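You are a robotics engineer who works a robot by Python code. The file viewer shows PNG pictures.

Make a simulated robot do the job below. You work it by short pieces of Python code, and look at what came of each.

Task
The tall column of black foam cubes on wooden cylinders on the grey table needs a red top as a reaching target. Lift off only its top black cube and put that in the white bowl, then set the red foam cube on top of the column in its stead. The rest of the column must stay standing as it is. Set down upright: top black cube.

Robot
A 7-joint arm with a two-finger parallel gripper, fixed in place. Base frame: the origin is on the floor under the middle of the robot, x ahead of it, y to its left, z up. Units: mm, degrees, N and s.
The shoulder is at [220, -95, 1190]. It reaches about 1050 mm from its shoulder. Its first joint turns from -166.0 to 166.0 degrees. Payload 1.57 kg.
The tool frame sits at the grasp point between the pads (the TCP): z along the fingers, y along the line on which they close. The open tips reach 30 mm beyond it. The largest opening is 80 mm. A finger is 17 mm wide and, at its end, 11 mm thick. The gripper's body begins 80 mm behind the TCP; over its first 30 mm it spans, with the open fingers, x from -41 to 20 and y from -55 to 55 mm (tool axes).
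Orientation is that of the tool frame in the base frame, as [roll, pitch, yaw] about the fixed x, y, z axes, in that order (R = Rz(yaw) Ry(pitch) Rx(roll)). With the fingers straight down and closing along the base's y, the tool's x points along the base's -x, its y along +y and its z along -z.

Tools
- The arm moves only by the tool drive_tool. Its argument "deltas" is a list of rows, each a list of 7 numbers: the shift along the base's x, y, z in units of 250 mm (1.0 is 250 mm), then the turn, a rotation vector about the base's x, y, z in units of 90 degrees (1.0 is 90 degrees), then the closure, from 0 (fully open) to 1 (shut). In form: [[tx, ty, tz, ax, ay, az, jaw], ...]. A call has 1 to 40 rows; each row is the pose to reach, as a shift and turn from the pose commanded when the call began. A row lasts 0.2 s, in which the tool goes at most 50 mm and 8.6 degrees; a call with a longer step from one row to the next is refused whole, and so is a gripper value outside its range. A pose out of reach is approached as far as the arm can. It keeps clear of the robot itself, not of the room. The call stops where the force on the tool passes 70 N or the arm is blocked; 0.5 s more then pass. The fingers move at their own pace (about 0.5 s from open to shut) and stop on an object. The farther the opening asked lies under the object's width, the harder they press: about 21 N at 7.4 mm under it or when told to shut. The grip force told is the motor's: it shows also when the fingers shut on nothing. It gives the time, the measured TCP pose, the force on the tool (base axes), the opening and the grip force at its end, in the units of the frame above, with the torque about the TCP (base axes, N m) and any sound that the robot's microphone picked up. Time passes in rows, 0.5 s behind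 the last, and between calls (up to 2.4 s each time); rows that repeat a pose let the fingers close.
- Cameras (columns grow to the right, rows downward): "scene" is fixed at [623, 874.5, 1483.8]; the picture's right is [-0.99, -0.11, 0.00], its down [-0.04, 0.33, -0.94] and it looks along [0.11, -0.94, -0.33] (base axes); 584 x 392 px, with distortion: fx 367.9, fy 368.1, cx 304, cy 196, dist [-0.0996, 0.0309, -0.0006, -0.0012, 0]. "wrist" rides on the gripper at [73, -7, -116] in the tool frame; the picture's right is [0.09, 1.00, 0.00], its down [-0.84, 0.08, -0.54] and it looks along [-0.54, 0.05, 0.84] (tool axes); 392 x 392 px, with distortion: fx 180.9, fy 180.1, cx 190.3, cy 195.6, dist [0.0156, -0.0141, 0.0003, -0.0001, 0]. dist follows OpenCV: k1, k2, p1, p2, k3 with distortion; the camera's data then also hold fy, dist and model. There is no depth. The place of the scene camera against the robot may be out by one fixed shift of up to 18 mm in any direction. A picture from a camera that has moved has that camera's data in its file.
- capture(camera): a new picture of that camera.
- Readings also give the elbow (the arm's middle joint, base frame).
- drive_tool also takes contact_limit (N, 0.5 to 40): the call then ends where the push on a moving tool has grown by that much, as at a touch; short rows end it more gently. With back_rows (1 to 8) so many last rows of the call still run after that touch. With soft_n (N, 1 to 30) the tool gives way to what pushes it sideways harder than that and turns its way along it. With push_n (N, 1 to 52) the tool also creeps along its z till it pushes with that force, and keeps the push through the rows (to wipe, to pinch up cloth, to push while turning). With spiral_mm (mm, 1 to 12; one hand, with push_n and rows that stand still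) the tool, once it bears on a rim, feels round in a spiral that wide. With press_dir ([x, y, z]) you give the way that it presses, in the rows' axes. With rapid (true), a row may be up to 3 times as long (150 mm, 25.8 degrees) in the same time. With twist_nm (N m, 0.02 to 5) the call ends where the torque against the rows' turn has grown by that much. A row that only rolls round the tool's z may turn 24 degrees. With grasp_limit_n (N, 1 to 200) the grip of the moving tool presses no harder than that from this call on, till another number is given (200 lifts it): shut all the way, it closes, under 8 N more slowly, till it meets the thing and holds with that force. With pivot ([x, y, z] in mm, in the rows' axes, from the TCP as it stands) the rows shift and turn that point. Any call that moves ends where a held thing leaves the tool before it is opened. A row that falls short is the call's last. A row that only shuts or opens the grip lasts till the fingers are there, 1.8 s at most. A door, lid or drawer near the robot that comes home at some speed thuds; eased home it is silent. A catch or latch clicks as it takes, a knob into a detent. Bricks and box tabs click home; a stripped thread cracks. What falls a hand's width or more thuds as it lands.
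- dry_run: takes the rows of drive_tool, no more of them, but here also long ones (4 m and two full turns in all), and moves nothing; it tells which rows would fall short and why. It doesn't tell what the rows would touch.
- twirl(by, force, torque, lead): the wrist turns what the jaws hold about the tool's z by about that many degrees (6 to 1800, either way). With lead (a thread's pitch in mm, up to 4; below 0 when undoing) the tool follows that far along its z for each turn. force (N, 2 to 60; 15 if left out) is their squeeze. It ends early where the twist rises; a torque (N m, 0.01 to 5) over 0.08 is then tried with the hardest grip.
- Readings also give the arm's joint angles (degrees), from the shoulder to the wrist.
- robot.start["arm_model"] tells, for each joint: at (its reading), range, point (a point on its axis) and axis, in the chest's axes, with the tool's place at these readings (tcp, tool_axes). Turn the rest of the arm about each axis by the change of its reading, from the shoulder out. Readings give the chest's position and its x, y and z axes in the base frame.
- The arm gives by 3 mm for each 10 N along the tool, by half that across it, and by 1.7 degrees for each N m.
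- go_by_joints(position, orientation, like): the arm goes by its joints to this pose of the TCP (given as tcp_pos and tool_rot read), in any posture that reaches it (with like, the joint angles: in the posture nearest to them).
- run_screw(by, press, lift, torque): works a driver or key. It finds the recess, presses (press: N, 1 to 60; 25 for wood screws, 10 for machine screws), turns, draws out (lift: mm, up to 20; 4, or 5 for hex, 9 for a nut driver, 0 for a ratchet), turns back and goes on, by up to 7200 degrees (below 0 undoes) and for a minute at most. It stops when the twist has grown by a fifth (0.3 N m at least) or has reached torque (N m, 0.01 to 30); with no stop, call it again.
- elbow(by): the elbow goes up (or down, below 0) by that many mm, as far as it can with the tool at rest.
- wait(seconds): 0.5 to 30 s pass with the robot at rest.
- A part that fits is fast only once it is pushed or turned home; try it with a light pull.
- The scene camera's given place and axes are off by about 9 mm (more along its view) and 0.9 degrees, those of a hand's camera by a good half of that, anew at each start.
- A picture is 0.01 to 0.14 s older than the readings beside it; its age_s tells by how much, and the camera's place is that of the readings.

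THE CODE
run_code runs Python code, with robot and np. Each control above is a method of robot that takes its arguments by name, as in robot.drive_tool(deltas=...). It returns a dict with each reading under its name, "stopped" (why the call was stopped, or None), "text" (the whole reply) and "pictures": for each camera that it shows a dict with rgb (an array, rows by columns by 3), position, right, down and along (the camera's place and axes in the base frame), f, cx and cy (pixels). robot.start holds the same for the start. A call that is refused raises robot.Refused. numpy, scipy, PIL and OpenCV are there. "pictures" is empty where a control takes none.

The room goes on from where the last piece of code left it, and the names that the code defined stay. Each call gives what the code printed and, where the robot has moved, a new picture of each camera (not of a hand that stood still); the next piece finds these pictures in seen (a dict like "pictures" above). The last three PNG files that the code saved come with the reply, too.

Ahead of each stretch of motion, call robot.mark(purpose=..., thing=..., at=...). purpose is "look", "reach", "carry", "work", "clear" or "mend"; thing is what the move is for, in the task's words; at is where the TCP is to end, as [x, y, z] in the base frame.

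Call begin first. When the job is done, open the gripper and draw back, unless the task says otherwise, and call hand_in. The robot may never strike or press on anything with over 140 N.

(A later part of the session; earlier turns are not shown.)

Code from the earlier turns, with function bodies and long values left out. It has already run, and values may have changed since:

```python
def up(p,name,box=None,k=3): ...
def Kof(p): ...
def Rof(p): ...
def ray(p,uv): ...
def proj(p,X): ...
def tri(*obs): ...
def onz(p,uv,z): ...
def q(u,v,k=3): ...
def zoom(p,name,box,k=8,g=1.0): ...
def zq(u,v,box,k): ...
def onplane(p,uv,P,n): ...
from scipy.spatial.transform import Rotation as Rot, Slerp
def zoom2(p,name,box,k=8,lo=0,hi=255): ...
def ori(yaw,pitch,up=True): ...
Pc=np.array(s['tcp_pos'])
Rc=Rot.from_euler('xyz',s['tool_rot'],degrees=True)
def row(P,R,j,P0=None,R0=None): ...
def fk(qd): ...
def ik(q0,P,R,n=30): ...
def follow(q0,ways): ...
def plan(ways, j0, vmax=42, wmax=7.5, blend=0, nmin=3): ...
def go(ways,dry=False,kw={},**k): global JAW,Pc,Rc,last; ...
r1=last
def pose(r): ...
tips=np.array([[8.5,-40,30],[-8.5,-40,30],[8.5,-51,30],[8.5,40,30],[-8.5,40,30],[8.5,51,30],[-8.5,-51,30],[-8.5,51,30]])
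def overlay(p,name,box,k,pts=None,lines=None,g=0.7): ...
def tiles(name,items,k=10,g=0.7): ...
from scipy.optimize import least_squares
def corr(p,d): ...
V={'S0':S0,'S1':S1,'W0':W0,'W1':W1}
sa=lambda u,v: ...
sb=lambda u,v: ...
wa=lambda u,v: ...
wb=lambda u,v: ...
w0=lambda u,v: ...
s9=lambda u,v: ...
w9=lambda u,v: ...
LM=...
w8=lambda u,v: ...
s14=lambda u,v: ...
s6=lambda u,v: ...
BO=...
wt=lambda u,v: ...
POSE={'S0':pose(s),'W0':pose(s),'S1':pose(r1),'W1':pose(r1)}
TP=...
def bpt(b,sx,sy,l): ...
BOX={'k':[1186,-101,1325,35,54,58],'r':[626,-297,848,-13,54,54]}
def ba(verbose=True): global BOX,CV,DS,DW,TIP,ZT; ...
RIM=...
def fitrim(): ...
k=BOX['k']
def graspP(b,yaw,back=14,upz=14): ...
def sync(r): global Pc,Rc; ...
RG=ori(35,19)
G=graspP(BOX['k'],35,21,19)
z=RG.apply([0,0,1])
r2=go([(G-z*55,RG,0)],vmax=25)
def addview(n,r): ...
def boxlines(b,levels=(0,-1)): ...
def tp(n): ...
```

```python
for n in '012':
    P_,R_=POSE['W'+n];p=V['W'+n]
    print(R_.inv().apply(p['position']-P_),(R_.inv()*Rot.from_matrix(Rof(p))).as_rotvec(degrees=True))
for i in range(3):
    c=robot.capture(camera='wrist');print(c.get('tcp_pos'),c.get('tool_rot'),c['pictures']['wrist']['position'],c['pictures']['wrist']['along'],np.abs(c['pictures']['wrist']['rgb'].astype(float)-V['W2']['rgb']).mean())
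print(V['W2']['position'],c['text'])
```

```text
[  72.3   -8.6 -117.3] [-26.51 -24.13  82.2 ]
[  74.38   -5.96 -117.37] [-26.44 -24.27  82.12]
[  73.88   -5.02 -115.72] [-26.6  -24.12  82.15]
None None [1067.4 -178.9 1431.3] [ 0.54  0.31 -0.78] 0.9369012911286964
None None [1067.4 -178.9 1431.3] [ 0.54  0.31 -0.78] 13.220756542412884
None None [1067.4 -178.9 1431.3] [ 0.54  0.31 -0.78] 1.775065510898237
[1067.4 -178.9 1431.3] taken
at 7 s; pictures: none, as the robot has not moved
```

```python
RCT=Rot.from_rotvec([-26.52,-24.17,82.16],degrees=True);PCT=np.array([73.3,-6.8,-116.3])
def stop_prior(n):
    P_,R_=POSE['W'+n];p=V['W'+n];R2=Rot.from_matrix(Rof(p))*RCT.inv()
    return (P_+p['position']-R2.apply(PCT))/2,Rot.concatenate([R_,R2]).mean()
def wcam(p,P_,R_,d):
    o=dict(p);o['position']=P_+R_.apply(PCT);o['right'],o['down'],o['along']=(R_*RCT).as_matrix().T;return corr(o,d)
EXTRA=lambda x,bx:[]
def ba():
    global DS,DW,ZT,BOX,CV,TIP,EST
    names=list(LM);bn=list(BOX);st=sorted({k[1:] for k in V});pr={n:stop_prior(n) for n in st}
    ns=15+6*len(bn);nb=ns+6*len(st)
    x0=np.r_[DS,DW,ZT,30,8.5,np.concatenate([BOX[b] for b in bn]),np.zeros(6*len(st)),np.concatenate([tri(*[(CV[v],uv) for v,uv in LM[n][1]])[0] for n in names])]
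    def res(x,lab=False):
        est={n:(pr[n][0]+x[ns+6*i:ns+6*i+3],Rot.from_rotvec(x[ns+6*i+3:ns+6*i+6],degrees=True)*pr[n][1]) for i,n in enumerate(st)}
        cv={k:corr(p,x[:6]) if k[0]=='S' else wcam(p,*est[k[1:]],x[6:12]) for k,p in V.items()}
        o=[('prS',x[:6]/[10,10,14,.7,.7,.7]),('prW',x[6:12]/[3.5,3.5,4.5,.4,.4,.4]),('tip',np.array([(x[13]-30)/1,(x[14]-8.5)/.4])),('poses',x[ns:nb]/np.tile([.9,.9,.9,.08,.08,.08],len(st)))]
        bx={b:x[15+6*i:21+6*i] for i,b in enumerate(bn)}
        o.append(('rz',np.array([(bx['r'][2]-bx['r'][5]-x[12]-.5)/.7])));o+=EXTRA(x,bx)
        for i,n in enumerate(names):
            X=x[nb+3*i:nb+3+3*i]
            if LM[n][0]:o.append((n+'z',np.array([(X[2]-x[12])/.7])))
            for v,uv in LM[n][1]:o.append((n+v,(proj(cv[v],X)[0]-uv)/.4))
        for b,sx,sy,l,v,uv,sg in BO:o.append(((b,sx,sy,l,v),(proj(cv[v],bpt(bx[b],sx,sy,l))[0]-uv)/sg))
        for v,sx,y,uv in TP:
            P_,R_=est[v[1:]];o.append((('tip',v,sx,y),(proj(cv[v],P_+R_.apply([sx*x[14],y,x[13]]))[0]-uv)/(.5 if v[0]=='W' else .7)))
        return (o,cv,bx,est) if lab else np.concatenate([a for _,a in o])
    f=least_squares(res,x0,loss='soft_l1',f_scale=1.5,x_scale='jac',max_nfev=12);x=f.x
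    sd=np.sqrt(np.diag(np.linalg.pinv(f.jac.T@f.jac)))
    o,CV,BOX,EST=res(x,True);DS,DW,ZT,TIP=x[:6],x[6:12],x[12],x[13:15]
    print('DS',DS,sd[:6]);print('DW',DW,sd[6:12]);print('zt,tip',x[12:15],sd[12:15])
    for i,b in enumerate(bn):print(b,BOX[b],sd[15+6*i:21+6*i])
    print('rms',np.sqrt(np.mean(f.fun**2)),[(n,a) for n,a in o if abs(a).max()>1.8])
    for n in st:print(n,EST[n][0],EST[n][0]-POSE['W'+n][0])
w2=lambda u,v:zq(u,v,(150,120),10)
BO+=[('k',1,1,0,'W2',w2(201,101),.5),('k',1,-1,0,'W2',w2(692,146),.5),('k',-1,1,0,'W2',w2(140,428),.5),('k',-1,-1,0,'W2',w2(722,478),.5),('k',-1,1,-1,'W2',w2(161,808),.7),('k',-1,-1,-1,'W2',w2(620,836),.7)]
s2=lambda u,v:zq(u,v,(125,100),12)
TP+=[('S2',1,39.9,s2(402,303)),('S2',-1,-48,s2(487,418))]
ba()
def rel(b,n):
    P_,R_=EST[n];z=R_.apply([0,0,1]);y=R_.apply([0,1,0]);print('centre in tool',R_.inv().apply(np.array([b[0],b[1],b[2]-29])-P_),'tool yaw',np.degrees(np.arctan2(y[0],-y[1])),'pitch',np.degrees(np.arcsin(-z[2])),'roll',np.degrees(np.arcsin(y[2])))
rel(BOX['k'],'2')
```

```text
DS [  1.93  10.1  -17.37  -0.07  -0.28  -0.28] [3.83 2.87 2.79 0.16 0.21 0.08]
DW [-1.65 -1.13 -3.68  0.19 -0.39  0.03] [0.38 0.68 1.15 0.1  0.09 0.18]
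zt,tip [760.63  29.77   8.4 ] [2.61 0.94 0.21]
k [1200.11  -92.42 1316.16   34.72   56.96   60.05] [1.4  0.97 1.13 0.41 0.49 0.55]
r [ 628.47 -323.32  819.57  -13.83   56.72   58.5 ] [1.85 2.75 3.01 1.16 1.1  1.66]
rms 0.4493615980741661 []
0 [ 417.93  268.43 1453.75] [ 0.63 -0.97  0.55]
1 [1059.2  -131.5  1377.34] [ 0.3  -0.1   1.14]
2 [1140.6  -134.77 1323.6 ] [ 0.3  -0.87 -0.3 ]
centre in tool [-10.82  -0.77  80.9 ] tool yaw 34.737528108912734 pitch 18.909088180688354 roll -0.20173825393203262
at 7 s; pictures: none, as the robot has not moved
```

```python
Pc,Rc=EST['2']
RG=ori(34.7,19);G=graspP(BOX['k'],34.7,20,18);print(G)
r3=go([(G,RG,0)],vmax=18)
addview('3',r3)
EST['3']=stop_prior('3');CV['W3']=wcam(V['W3'],*EST['3'],DW);rel(BOX['k'],'3')
def tp(n): P_,R_=EST[n];return P_+R_.apply(tips)
overlay(CV['W3'],'a.png',(125,145,265,265),8,tp('3'),boxlines(BOX['k']),g=.5)
overlay(CV['S3'],'c.png',(125,100,205,175),12,tp('3'),boxlines(BOX['k']),g=.5)
```

```text
[1183.67 -103.81 1304.16]
6 rows; stopped: None
clock: 9.0
tcp_pos: [1184.8, -103.2, 1303.4]
tool_rot: [179.2, -71.1, 35.4]
ft_force: [-0.3, -0.6, 0.0]
torque: [0.03, 0.0, 0.01]
opening: 79.8
finger_force: 0.0
joint angles: [2.6, 67.7, -36.1, 23.3, 79.9, 63.8, 90.5]
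elbow: [634.0, -138.1, 1323.5]
joints allow a turn about the tool's z of: [80.0, -260.0]
chest position: [221.2, -0.4, 1189.6]
chest axes: [[1.0, 0.0, -0.0012], [0.0, 1.0, 0.0008], [0.0012, -0.0008, 1.0]]
centre in tool [-10.52  -1.13  51.59] tool yaw 34.672520973911105 pitch 18.905966740976286 roll 0.0424652813794441
at 9 s; pictures: scene, wrist, a.png, c.png
```

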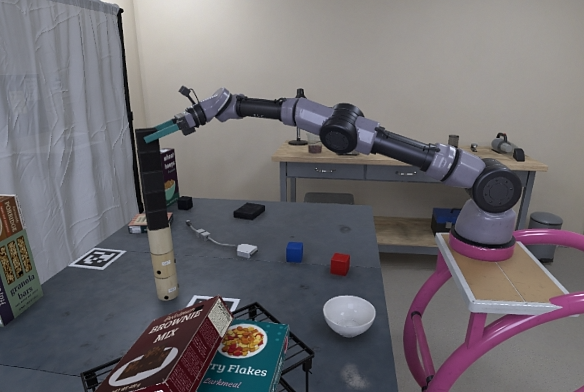

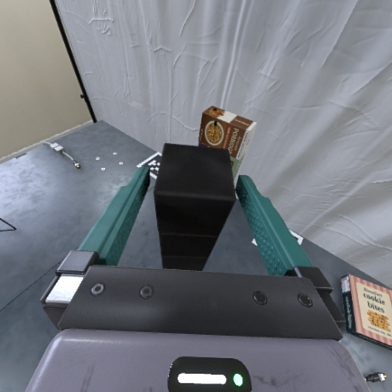

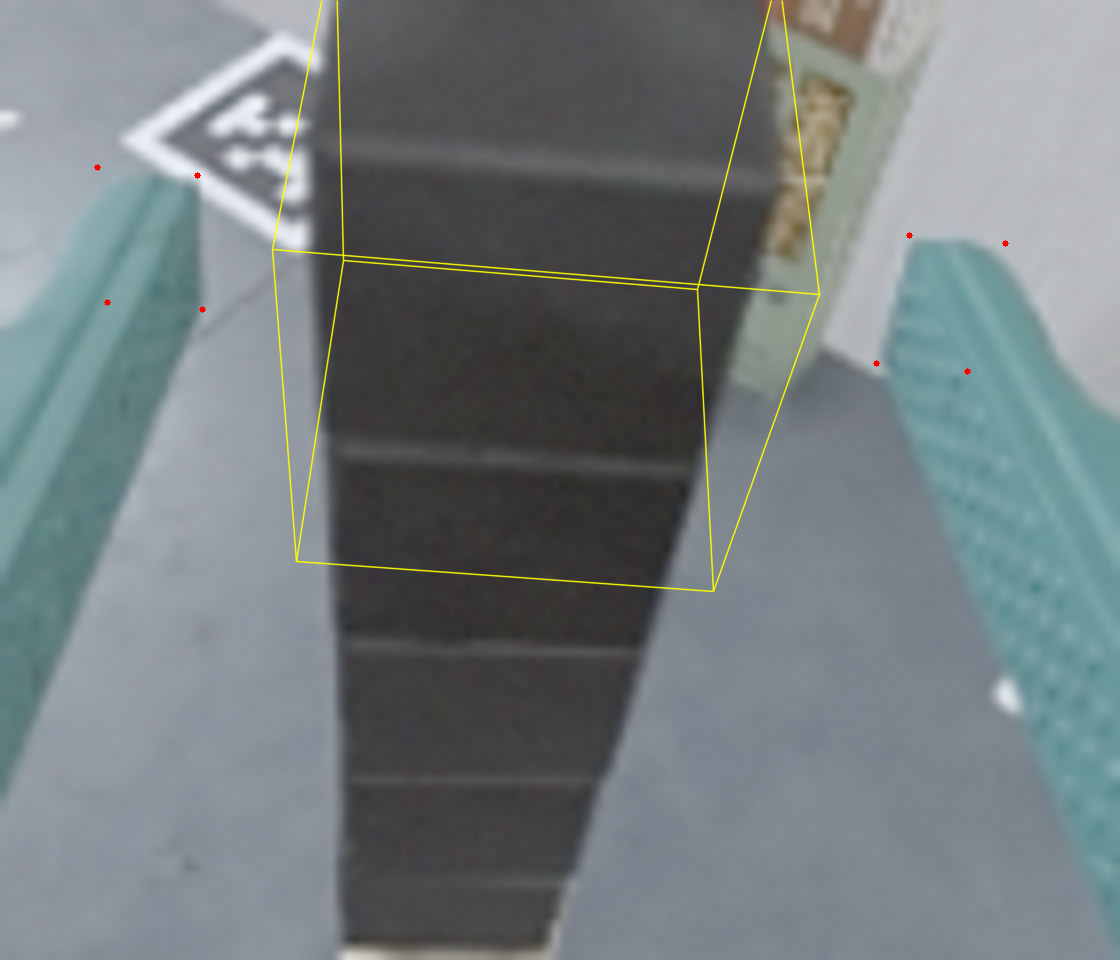

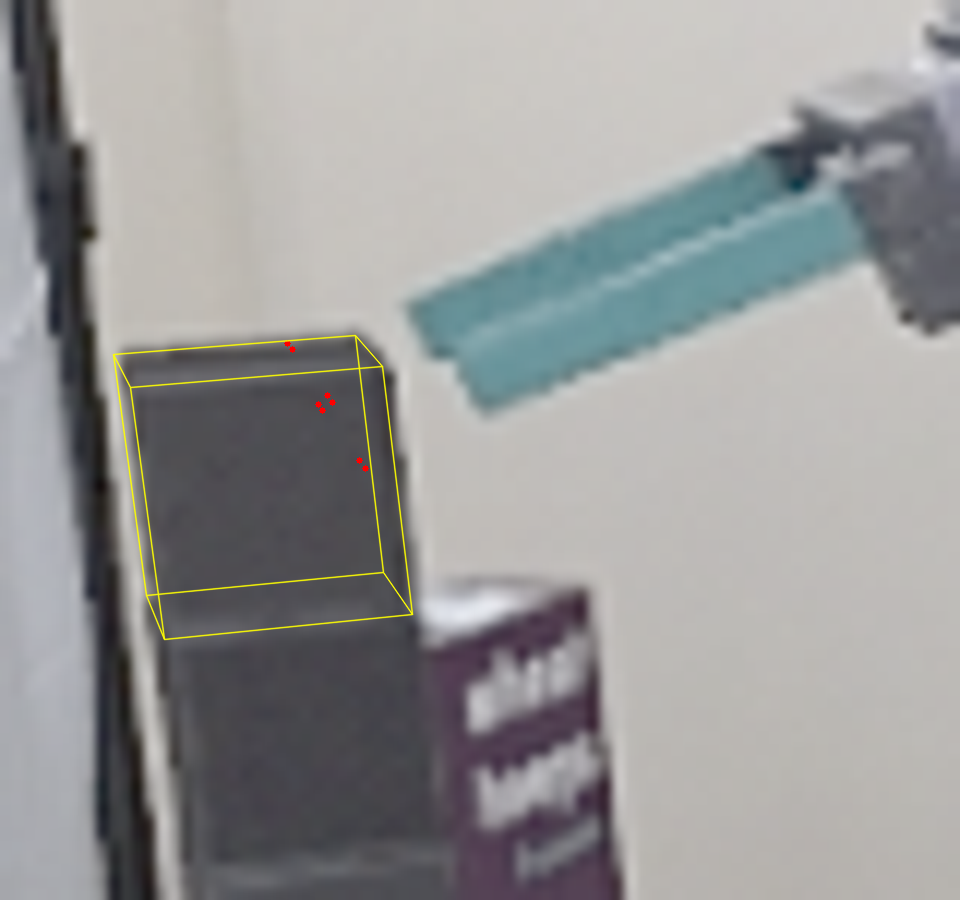

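```python
def newview(n,r):
    addview(n,r);EST[n]=stop_prior(n);CV['W'+n]=wcam(V['W'+n],*EST[n],DW)
newview('3',r3);rel(BOX['k'],'3');print(EST['3'][0])
overlay(CV['W3'],'a.png',(125,135,265,275),8,tp('3'),boxlines(BOX['k']),g=.5)
zoom(V['W3'],'b.png',(135,135,255,275),9,.45)
overlay(CV['S3'],'c.png',(125,100,205,175),12,tp('3'),boxlines(BOX['k']),g=.5)
```

```text
centre in tool [-9.88 -0.64 22.89] tool yaw 34.65839659748625 pitch 18.9165998835872 roll 0.23531670289723594
[1185.25 -103.38 1303.93]
at 9 s; pictures: a.png, b.png, c.png
```

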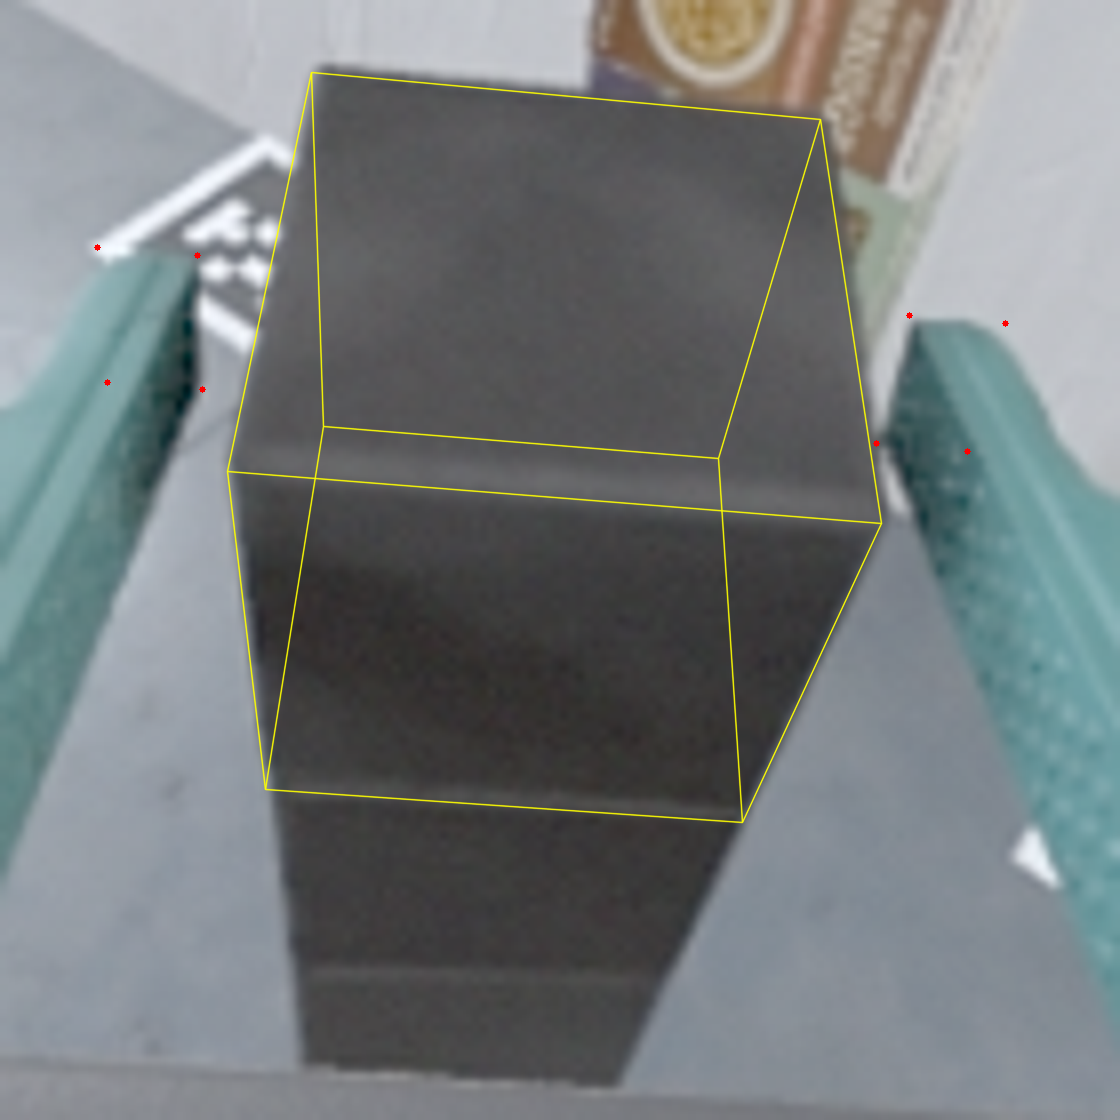

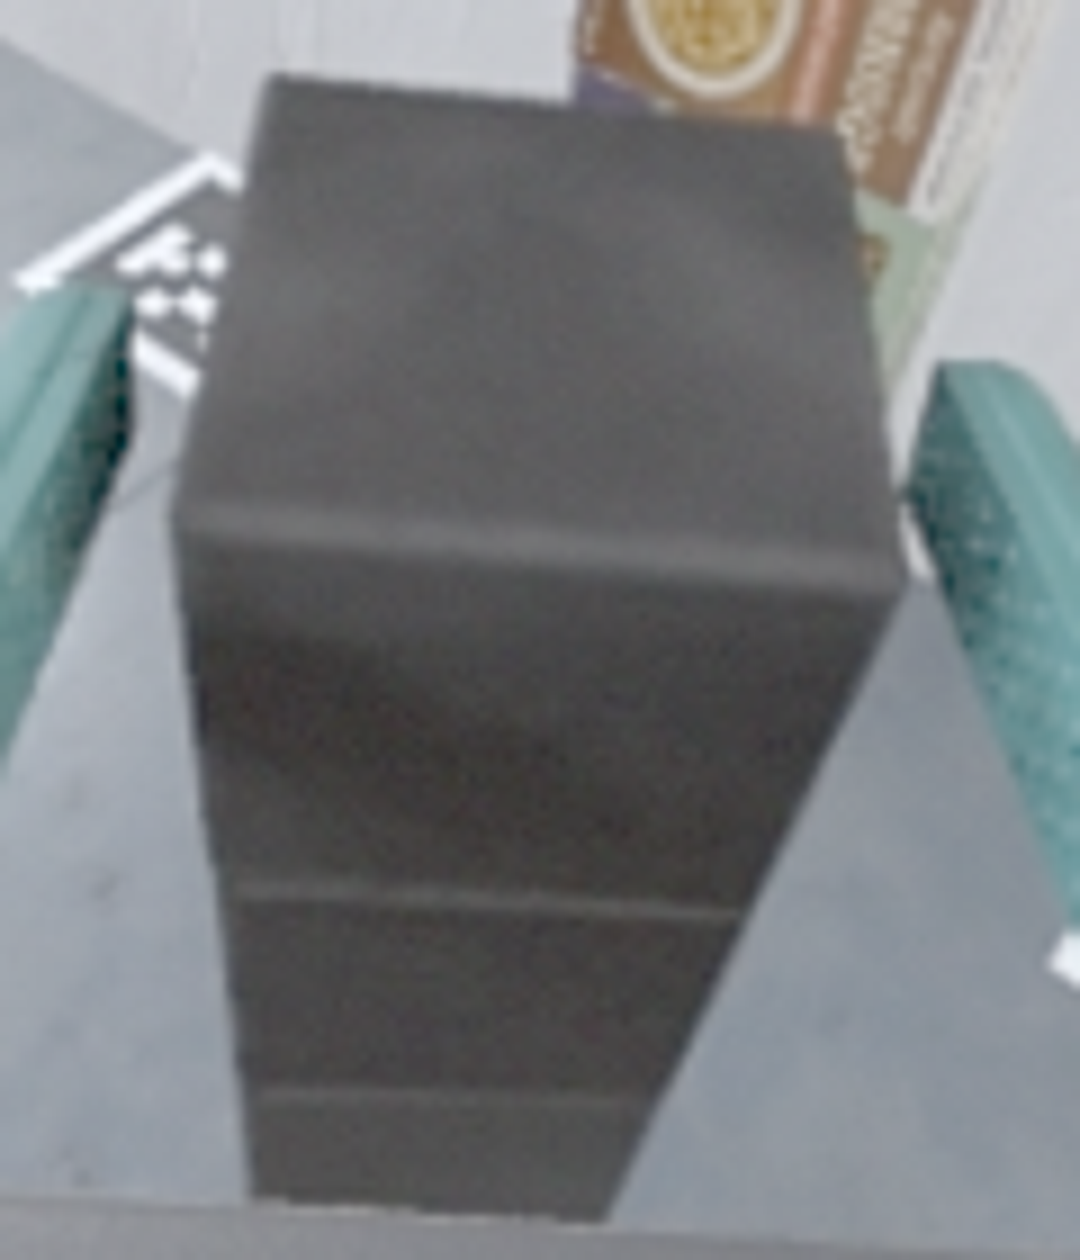

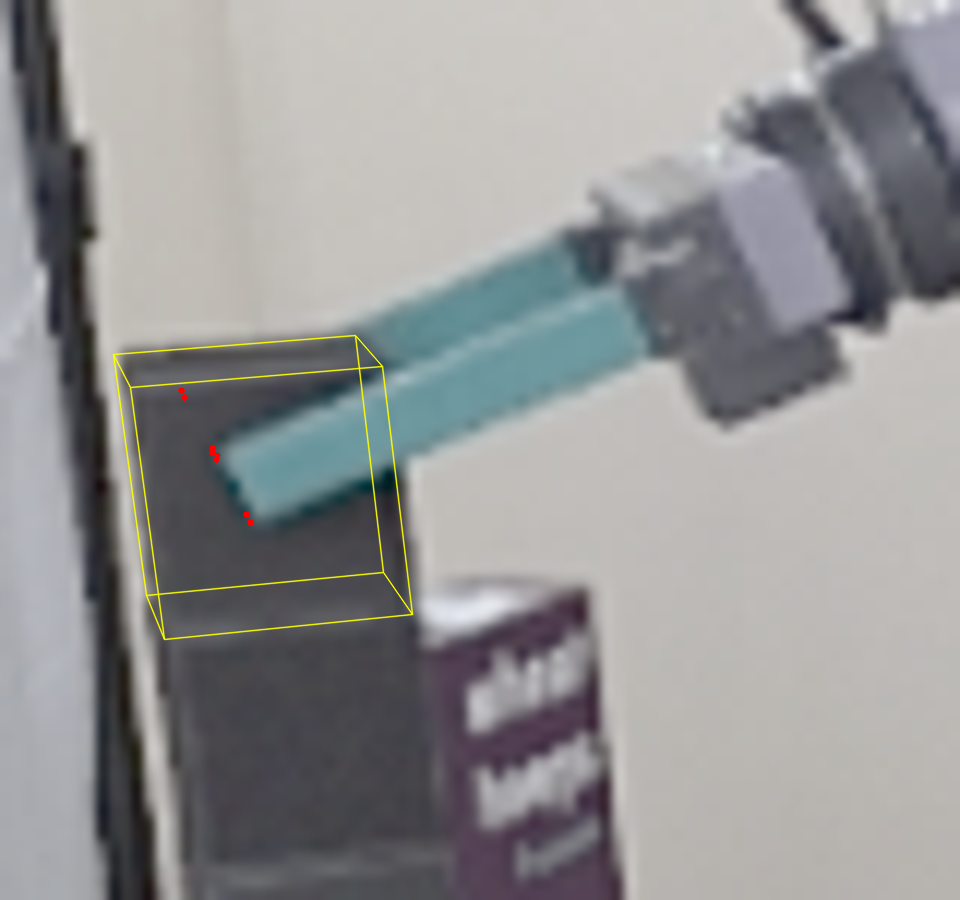

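```python
r4=robot.drive_tool(deltas=[[0,0,0,0,0,0,1.0]],grasp_limit_n=7);JAW=1.;print(r4['text'])
```

```text
clock: 11.3
tcp_pos: [1183.8, -103.9, 1304.4]
tool_rot: [-179.7, -70.9, 34.4]
ft_force: [0.7, -0.2, 0.3]
mean force: [0.09, 0.03, 0.03]
torque: [0.0, 0.0, 0.01]
opening: 59.2
finger_force: 5.9
joint angles: [3.1, 68.4, -36.3, 21.6, 79.5, 64.1, 92.0]
elbow: [632.4, -139.8, 1319.7]
joints allow a turn about the tool's z of: [80.0, -260.0]
chest position: [221.2, -0.4, 1189.6]
chest axes: [[1.0, 0.0, -0.0013], [0.0, 1.0, 0.0008], [0.0013, -0.0008, 1.0]]
at 11 s; pictures: scene, wrist
```

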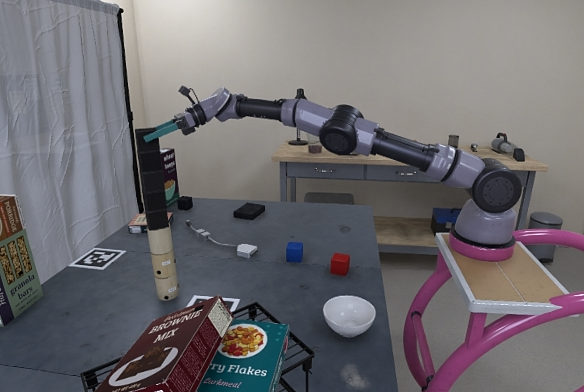

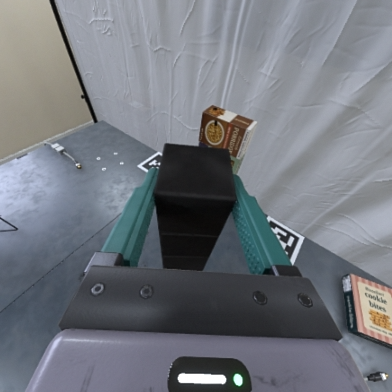

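```python
newview('4',r4);rel(BOX['k'],'4');print(EST['4'][0])
w3=lambda u,v:zq(u,v,(135,135),9)
BO+=[('k',1,1,0,'W3',w3(268,72),.5),('k',1,-1,0,'W3',w3(838,126),.5),('k',-1,1,0,'W3',w3(172,515),.6),('k',-1,-1,0,'W3',w3(905,577),.6),('k',-1,1,-1,'W3',w3(217,882),.9),('k',-1,-1,-1,'W3',w3(745,917),.9)]
TP+=[('S3',1,-48,s2(221,458)),('S3',-1,-48,s2(258,528))]
ba();BW=fitrim()
print('rack',tri((CV['S0'],q(770,908)),(CV['W0'],q(568,555))),tri((CV['S0'],q(938,1062)),(CV['W0'],q(652,494))))
print('cart',tri((CV['S0'],q(1408,908)),(CV['W0'],q(497,220))),tri((CV['S0'],q(1245,942)),(CV['W0'],q(268,235))))
P4,R4=EST['4'];k=BOX['k']
CT=R4.inv().apply(np.array([k[0],k[1],k[2]+1-30])-P4);RT=R4.inv()*Rot.from_euler('z',k[3],degrees=True);print(CT)
Pc,Rc=G.copy(),RG
RB=ori(80,19);PB=np.array([BW[0],BW[1],BW[2]+25+30])-RB.apply(CT);print(PB)
h=np.array([np.cos(np.radians(34.7)),np.sin(np.radians(34.7)),0])
head=[(G+[0,0,u]-h*b,RG,1.) for u,b in ((3,0),(8,.5),(15,3),(23,9))]
Pc=head[-1][0]
pl=head+plan([(G+[0,0,45]-h*70,RG,1.),(np.array([980,-140,1310.]),ori(50,19),1.),(PB+[40,-10,90],RB,1.),(PB,RB,1.)],1.,blend=.9)
Pc=G.copy();rows=[row(*w) for w in pl]
print(np.array([w[0] for w in pl]).round(0));print(robot.dry_run(deltas=rows)['text'])
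```

```text
centre in tool [-9.77 -0.98 24.6 ] tool yaw 34.7081008091478 pitch 19.126011832332235 roll -0.13336830249059375
[1184.21 -104.67 1304.44]
DS [  1.53  10.02 -17.88  -0.06  -0.27  -0.28] [3.71 2.84 2.61 0.16 0.21 0.08]
DW [-1.65 -1.06 -3.88  0.19 -0.39  0.03] [0.38 0.68 1.14 0.1  0.09 0.17]
zt,tip [760.88  29.64   8.42] [2.44 0.94 0.21]
k [1200.3   -92.5  1316.44   34.59   56.84   60.15] [1.21 0.86 1.   0.32 0.45 0.52]
r [ 628.5  -323.35  819.8   -13.84   56.74   58.48] [1.81 2.71 2.89 1.16 1.1  1.66]
rms 0.436643340194463 []
0 [ 417.94  268.43 1453.86] [ 0.64 -0.97  0.66]
1 [1059.43 -131.49 1377.51] [ 0.53 -0.09  1.31]
2 [1140.92 -134.73 1323.76] [ 0.62 -0.83 -0.14]
3 [1184.73 -103.44 1303.52] [-0.07 -0.24  0.12]
4 [1184.21 -104.67 1304.44] [ 0.41 -0.77  0.04]
[595.08   5.3  826.91  75.95] [-1.52  1.12 -0.52 -0.24 -1.78 -0.43  0.47 -2.42  0.86  0.94  1.18  1.34
 -1.16  0.8  -0.77  2.13]
rack (array([737.5, 274.7, 990.9]), [np.float64(63.6), np.float64(63.6)]) (array([628.7, 367.1, 968.3]), [np.float64(40.9), np.float64(40.9)])
cart (array([ 333.9,  189.6, 1000.5]), [np.float64(1.9), np.float64(1.9)]) (array([ 370.8, -144.8,  717.9]), [np.float64(0.3), np.float64(0.3)])
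[-9.46 -0.8  24.61]
[592.36 -14.72 898.86]
[[1184. -104. 1307.]
 [1183. -104. 1312.]
 [1181. -106. 1319.]
 [1176. -109. 1327.]
 [1166. -115. 1331.]
 [1144. -127. 1337.]
 [1110. -138. 1340.]
 [1072. -142. 1334.]
 [1034. -141. 1324.]
 [ 997. -139. 1311.]
 [ 964. -133. 1291.]
 [ 934. -125. 1267.]
 [ 905. -115. 1241.]
 [ 877. -106. 1214.]
 [ 848.  -96. 1188.]
 [ 819.  -87. 1162.]
 [ 791.  -77. 1135.]
 [ 762.  -68. 1109.]
 [ 733.  -58. 1082.]
 [ 705.  -49. 1056.]
 [ 676.  -39. 1029.]
 [ 650.  -31. 1001.]
 [ 627.  -24.  970.]
 [ 609.  -19.  935.]
 [ 598.  -16.  911.]
 [ 592.  -15.  899.]]
every row is in reach
at 11 s; pictures: scene, wrist
```

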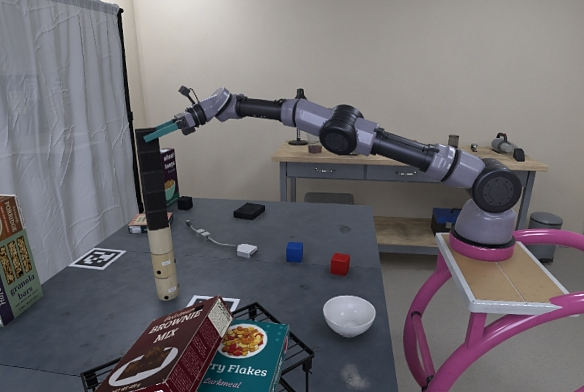

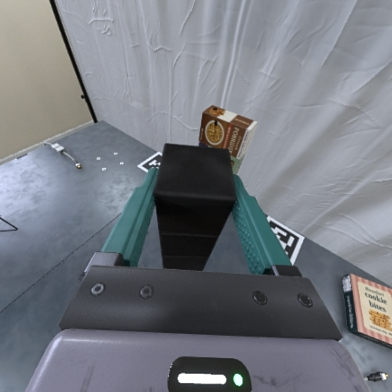

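```python
robot.mark(purpose='carry',thing='top black cube',at=[float(PB[0]),float(PB[1]),822.])
r5=robot.drive_tool(deltas=rows);Pc,Rc,JAW=pl[-1];print(r5['stopped'],r5['text'])
```

```text
None clock: 17.6
tcp_pos: [593.7, -15.0, 898.1]
tool_rot: [179.5, -71.2, 80.6]
ft_force: [0.1, 1.0, 0.1]
torque: [0.0, -0.01, 0.03]
opening: 59.2
finger_force: 5.3
joint angles: [12.2, 62.8, -8.8, 130.4, 58.8, 93.0, -42.1]
elbow: [614.2, -185.8, 1353.8]
joints allow a turn about the tool's z of: [250.0, -270.0]
chest position: [220.9, -0.5, 1189.6]
chest axes: [[1.0, 0.0, -0.001], [0.0, 1.0, 0.0008], [0.001, -0.0008, 1.0]]
at 18 s; pictures: scene, wrist
```

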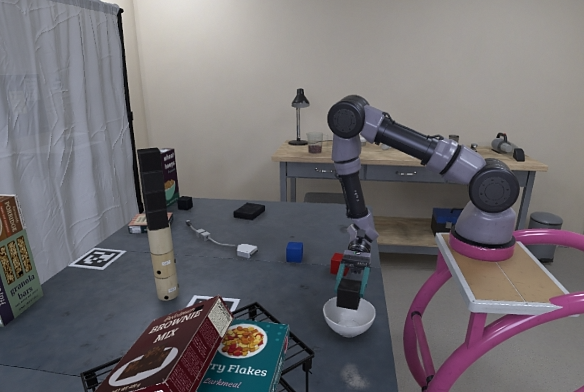

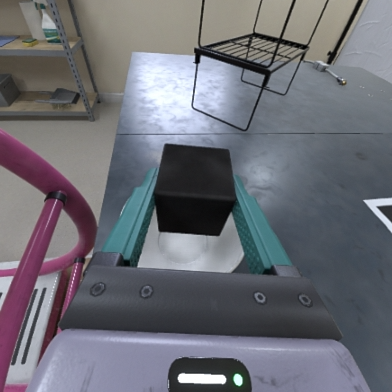

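```python
newview('5',r5)
def circ(x,y,z,r): a=np.linspace(0,2*np.pi,80);return np.c_[x+r*np.cos(a),y+r*np.sin(a),a*0+z]
def heldlines(n,CT,RT,hw=29):
    P_,R_=EST[n];return [P_+R_.apply(CT+RT.apply(l)) for l in boxlines([0,0,hw,0,2*hw,2*hw])]
ls=[circ(*BW),circ(BW[0],BW[1],ZT+7,33)]+heldlines('5',CT,RT)
overlay(CV['W5'],'a.png',(105,135,265,285),7,tp('5'),ls,g=1.)
zoom2(V['W5'],'b.png',(110,185,260,285),9,90,220)
overlay(CV['S5'],'c.png',(310,245,390,345),12,tp('5'),ls,g=.7)
```

```text
at 18 s; pictures: a.png, b.png, c.png
```

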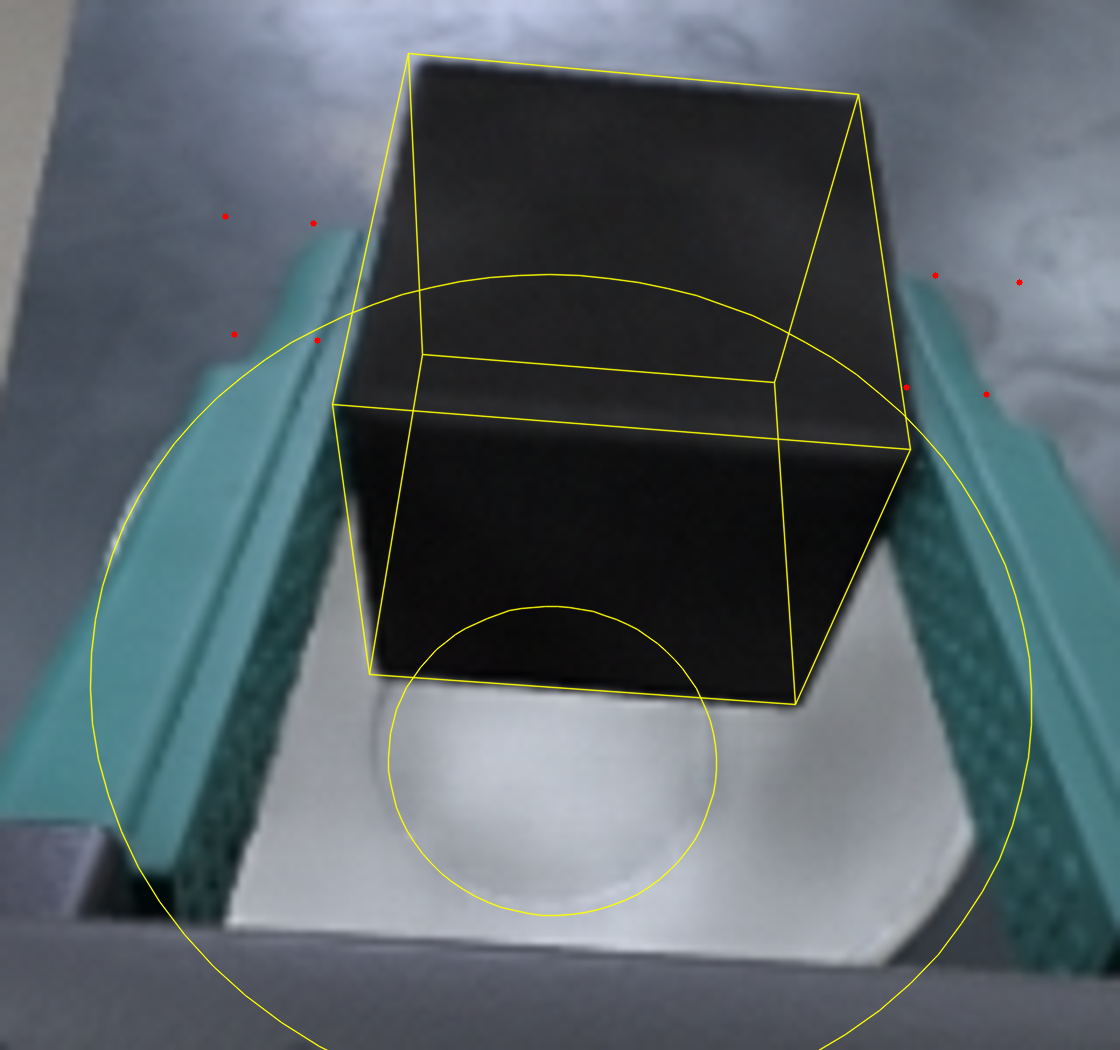

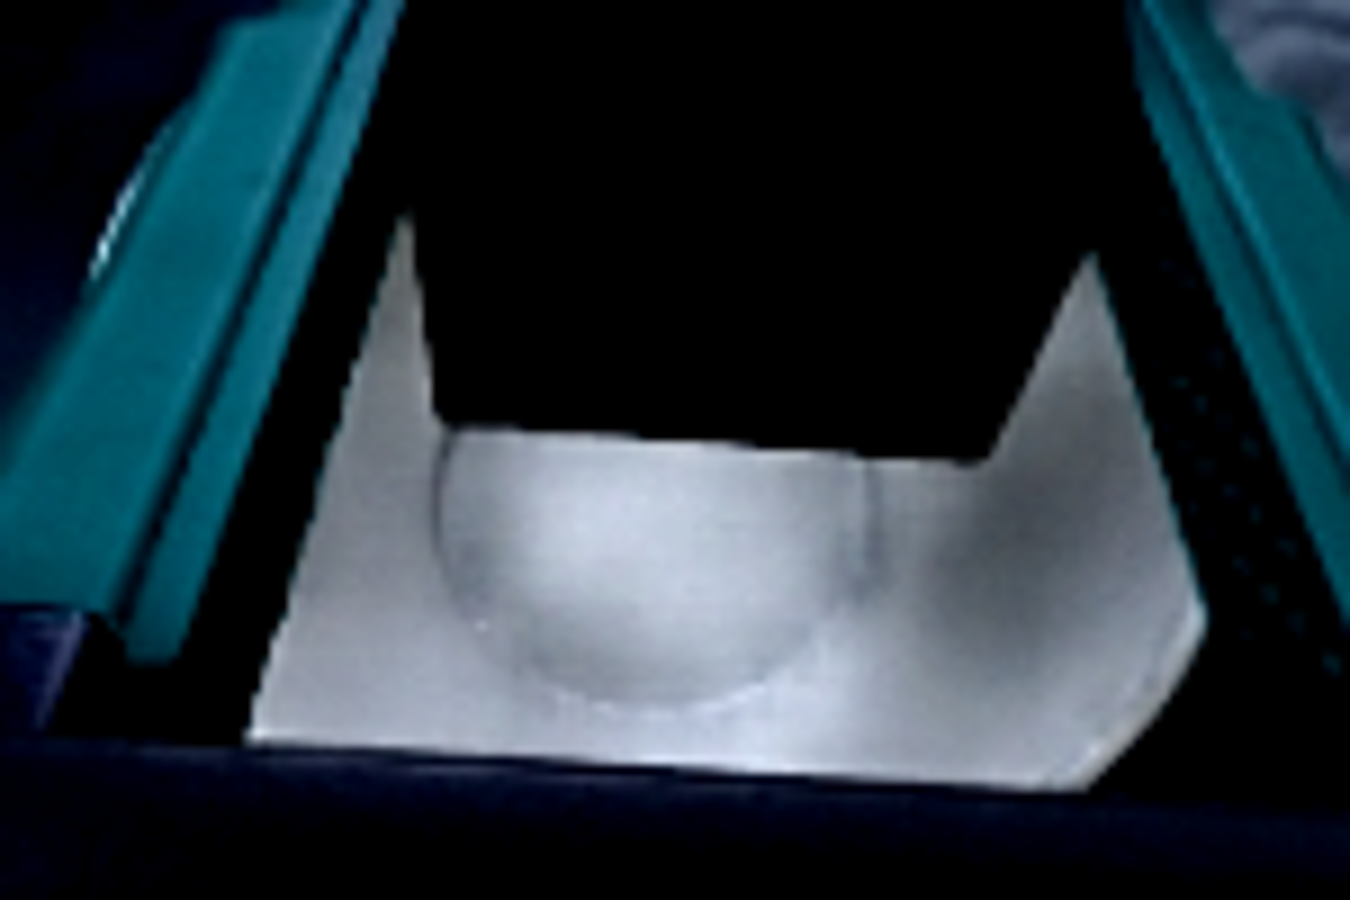

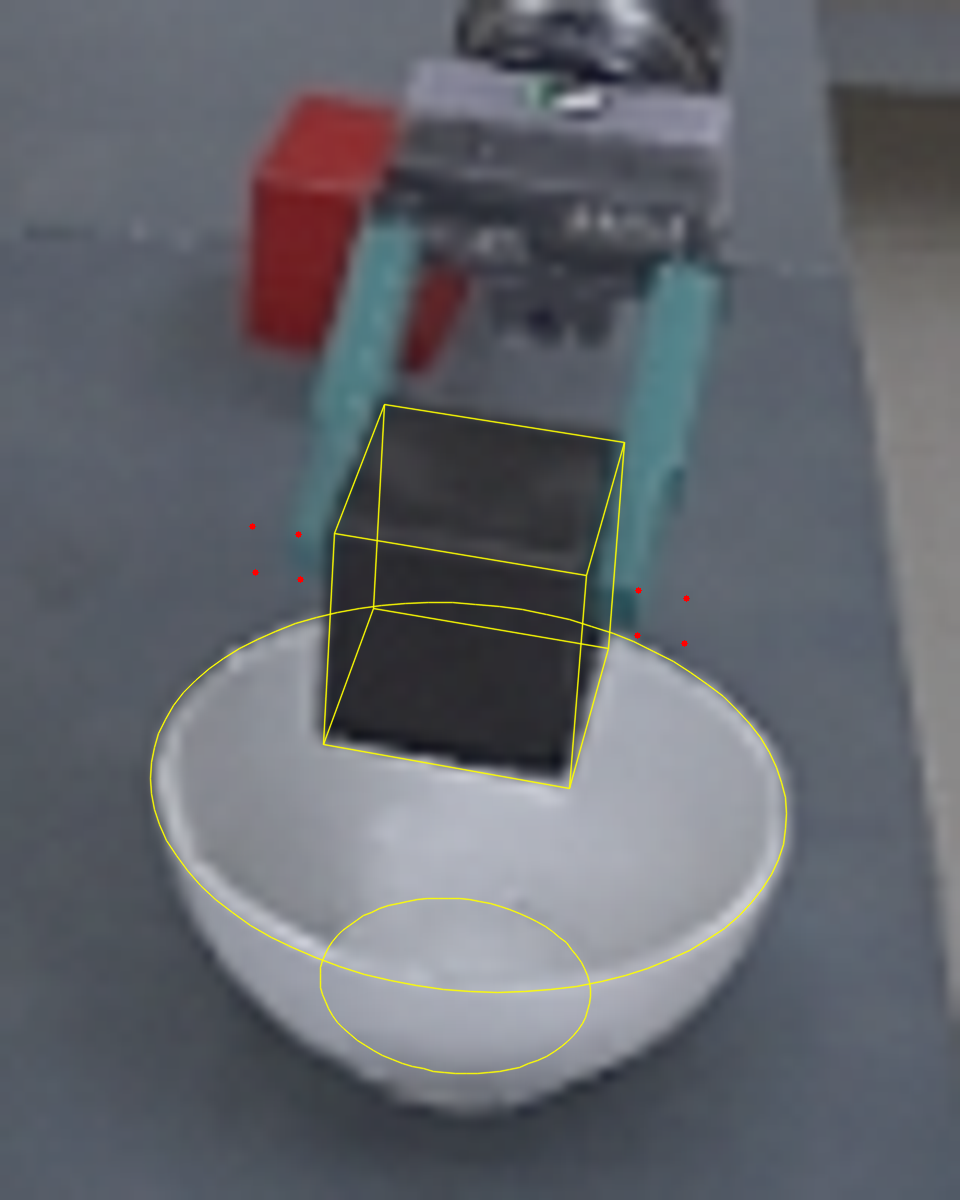

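```python
w5=lambda u,v:zq(u,v,(110,185),9)
RIM2=[(v,(uv[0]+.15,uv[1]+.7),1.5) if v=='S0' else (v,uv,2.) for v,uv in RIM]+[('W5',w5(*uv),.6) for uv in [(92,265),(130,180),(1208,630),(1155,715),(1090,787)]]
FL=[('W5',w5(*uv),.7) for uv in [(437,500),(447,440),(455,590),(560,692),(660,712),(760,685),(850,605),(876,520),(868,470)]]+[('W0',w9(*uv),2.5) for uv in [(875,280),(1008,300),(945,357),(935,222)]]
def rr(v,uv,c,z): o,d=ray(CV[v],uv);return np.linalg.norm((o+d*(z-o[2])/d[2])[:2]-c)
f=least_squares(lambda x:[(rr(v,uv,x[:2],x[2])-x[3])/sg for v,uv,sg in RIM2]+[(rr(v,uv,x[:2],x[4])-x[5])/sg for v,uv,sg in FL]+[(x[4]-768)/5],[593,6,826,75,768,33]);print(f.x,np.sqrt(np.diag(np.linalg.inv(f.jac.T@f.jac))),f.fun)
BW2=f.x
ls=[circ(*BW2[:4]),circ(*BW2[[0,1,4,5]])]+[circ(BW2[0],BW2[1],z_,r_) for z_,r_ in ((ZT,30),(775,46),(790,58))]
overlay(CV['S0'],'c.png',(310,285,390,345),14,None,ls,g=.7)
```

```text
[593.82   7.96 826.83  74.94 770.4   34.16] [0.28 0.46 0.56 0.25 1.41 0.28] [ 0.08  0.77 -0.27  0.54 -0.54 -0.4   1.38 -1.34  2.21  0.43 -0.26  1.75
  0.31 -0.47 -0.39  3.01  0.08 -0.22 -0.65 -0.75 -0.52 -0.05  0.2   0.3
  0.39  0.12 -0.5   0.23  0.45 -0.51 -0.43 -1.18  0.51 -1.12  0.48]
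at 18 s; pictures: c.png
```

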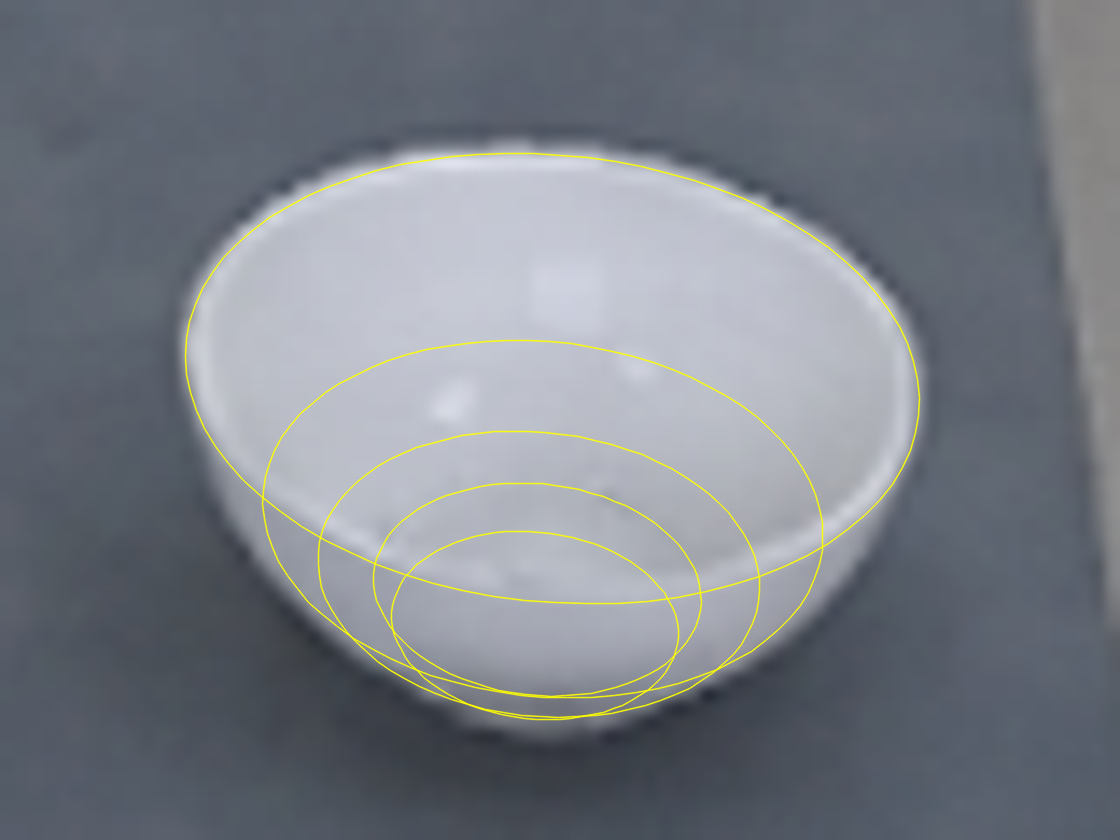

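```python
Pc,Rc=EST['5']
RB2=ori(80,23.5);hb=np.array([np.cos(np.radians(80)),np.sin(np.radians(80)),0])
FE=CT+RT.apply([30,0,-30])+[0,.8,0]
def Pb(zf): return np.array([BW2[0],BW2[1],zf])+hb*30-RB2.apply(FE)
print(Pb(775))
robot.mark(purpose='carry',thing='top black cube',at=[float(v) for v in Pb(775)])
go([(Pb(785),RB2,1.)],vmax=20)
r6=robot.drive_tool(deltas=[row(Pb(zf),RB2,1.) for zf in np.arange(783.5,771.4,-1.5)],contact_limit=1.5)
print(r6['stopped'],r6['text'])
```

```text
[590.84  -8.19 825.69]
6 rows; stopped: None
clock: 19.2
tcp_pos: [590.3, -8.8, 835.5]
tool_rot: [179.9, -66.7, 80.3]
ft_force: [0.8, -0.3, 0.2]
torque: [0.01, -0.01, 0.02]
opening: 59.2
finger_force: 5.8
joint angles: [9.0, 69.9, -9.6, 126.9, 65.2, 90.1, -44.2]
elbow: [637.8, -168.8, 1303.9]
joints allow a turn about the tool's z of: [250.0, -270.0]
chest position: [221.0, -0.4, 1189.6]
chest axes: [[1.0, 0.0, -0.0011], [0.0, 1.0, 0.0008], [0.0011, -0.0008, 1.0]]
stopped in row 8: the force on the tool changed by as much as was asked; the commanded pose now lies on the row's line, as far along as the tool got clock: 21.3
tcp_pos: [590.2, -7.2, 827.8]
tool_rot: [179.8, -66.7, 80.3]
ft_force: [-0.2, 0.6, -0.1]
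torque: [0.0, 0.0, -0.02]
opening: 59.2
finger_force: 6.4
joint angles: [9.1, 71.1, -9.3, 126.0, 65.6, 90.0, -44.5]
elbow: [638.5, -167.6, 1294.6]
joints allow a turn about the tool's z of: [250.0, -270.0]
chest position: [220.9, -0.4, 1189.6]
chest axes: [[1.0, 0.0, -0.001], [0.0, 1.0, 0.0008], [0.001, -0.0008, 1.0]]
stopped in row 8: the force on the tool changed by as much as was asked; the commanded pose now lies on the row's line, as far along as the tool got
at 21 s; pictures: scene, wrist
```

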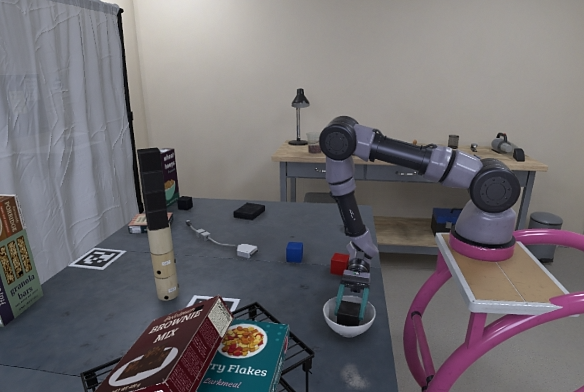

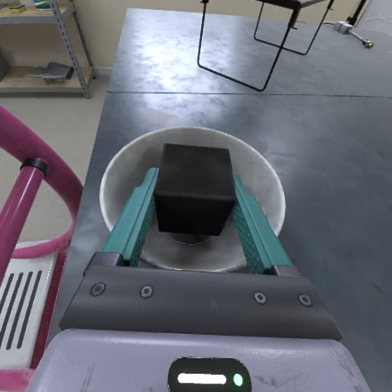

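```python
newview('6',r6);P6,R6=EST['6'];print(P6,P6+R6.apply(FE))
ls=[circ(*BW2[:4]),circ(*BW2[[0,1,4,5]])]+heldlines('6',CT+[0,.8,0],RT)
overlay(CV['W6'],'a.png',(90,115,295,285),6,None,ls,g=.8)
overlay(CV['S6'],'c.png',(310,245,390,345),11,None,ls,g=.7)
rim=R6.inv().apply(circ(BW2[0],BW2[1],BW2[2]+1.5,73)-P6)
print(rim[(abs(rim[:,1])>28)&(abs(rim[:,1])<58)&(rim[:,2]<10)])
```

```text
[590.23  -8.16 828.4 ] [598.4   37.69 777.85]
[[-11.88 -55.55 -27.48]
 [-13.6  -51.68 -31.45]
 [-15.19 -47.48 -35.13]
 [-16.64 -42.98 -38.49]
 [-17.95 -38.2  -41.51]
 [-19.1  -33.17 -44.18]
 [-20.27  28.61 -46.78]
 [-19.32  33.88 -44.55]
 [-18.2   38.95 -41.94]
 [-16.92  43.77 -38.98]
 [-15.5   48.32 -35.67]
 [-13.94  52.57 -32.04]
 [-12.24  56.5  -28.11]]
at 21 s; pictures: a.png, c.png
```

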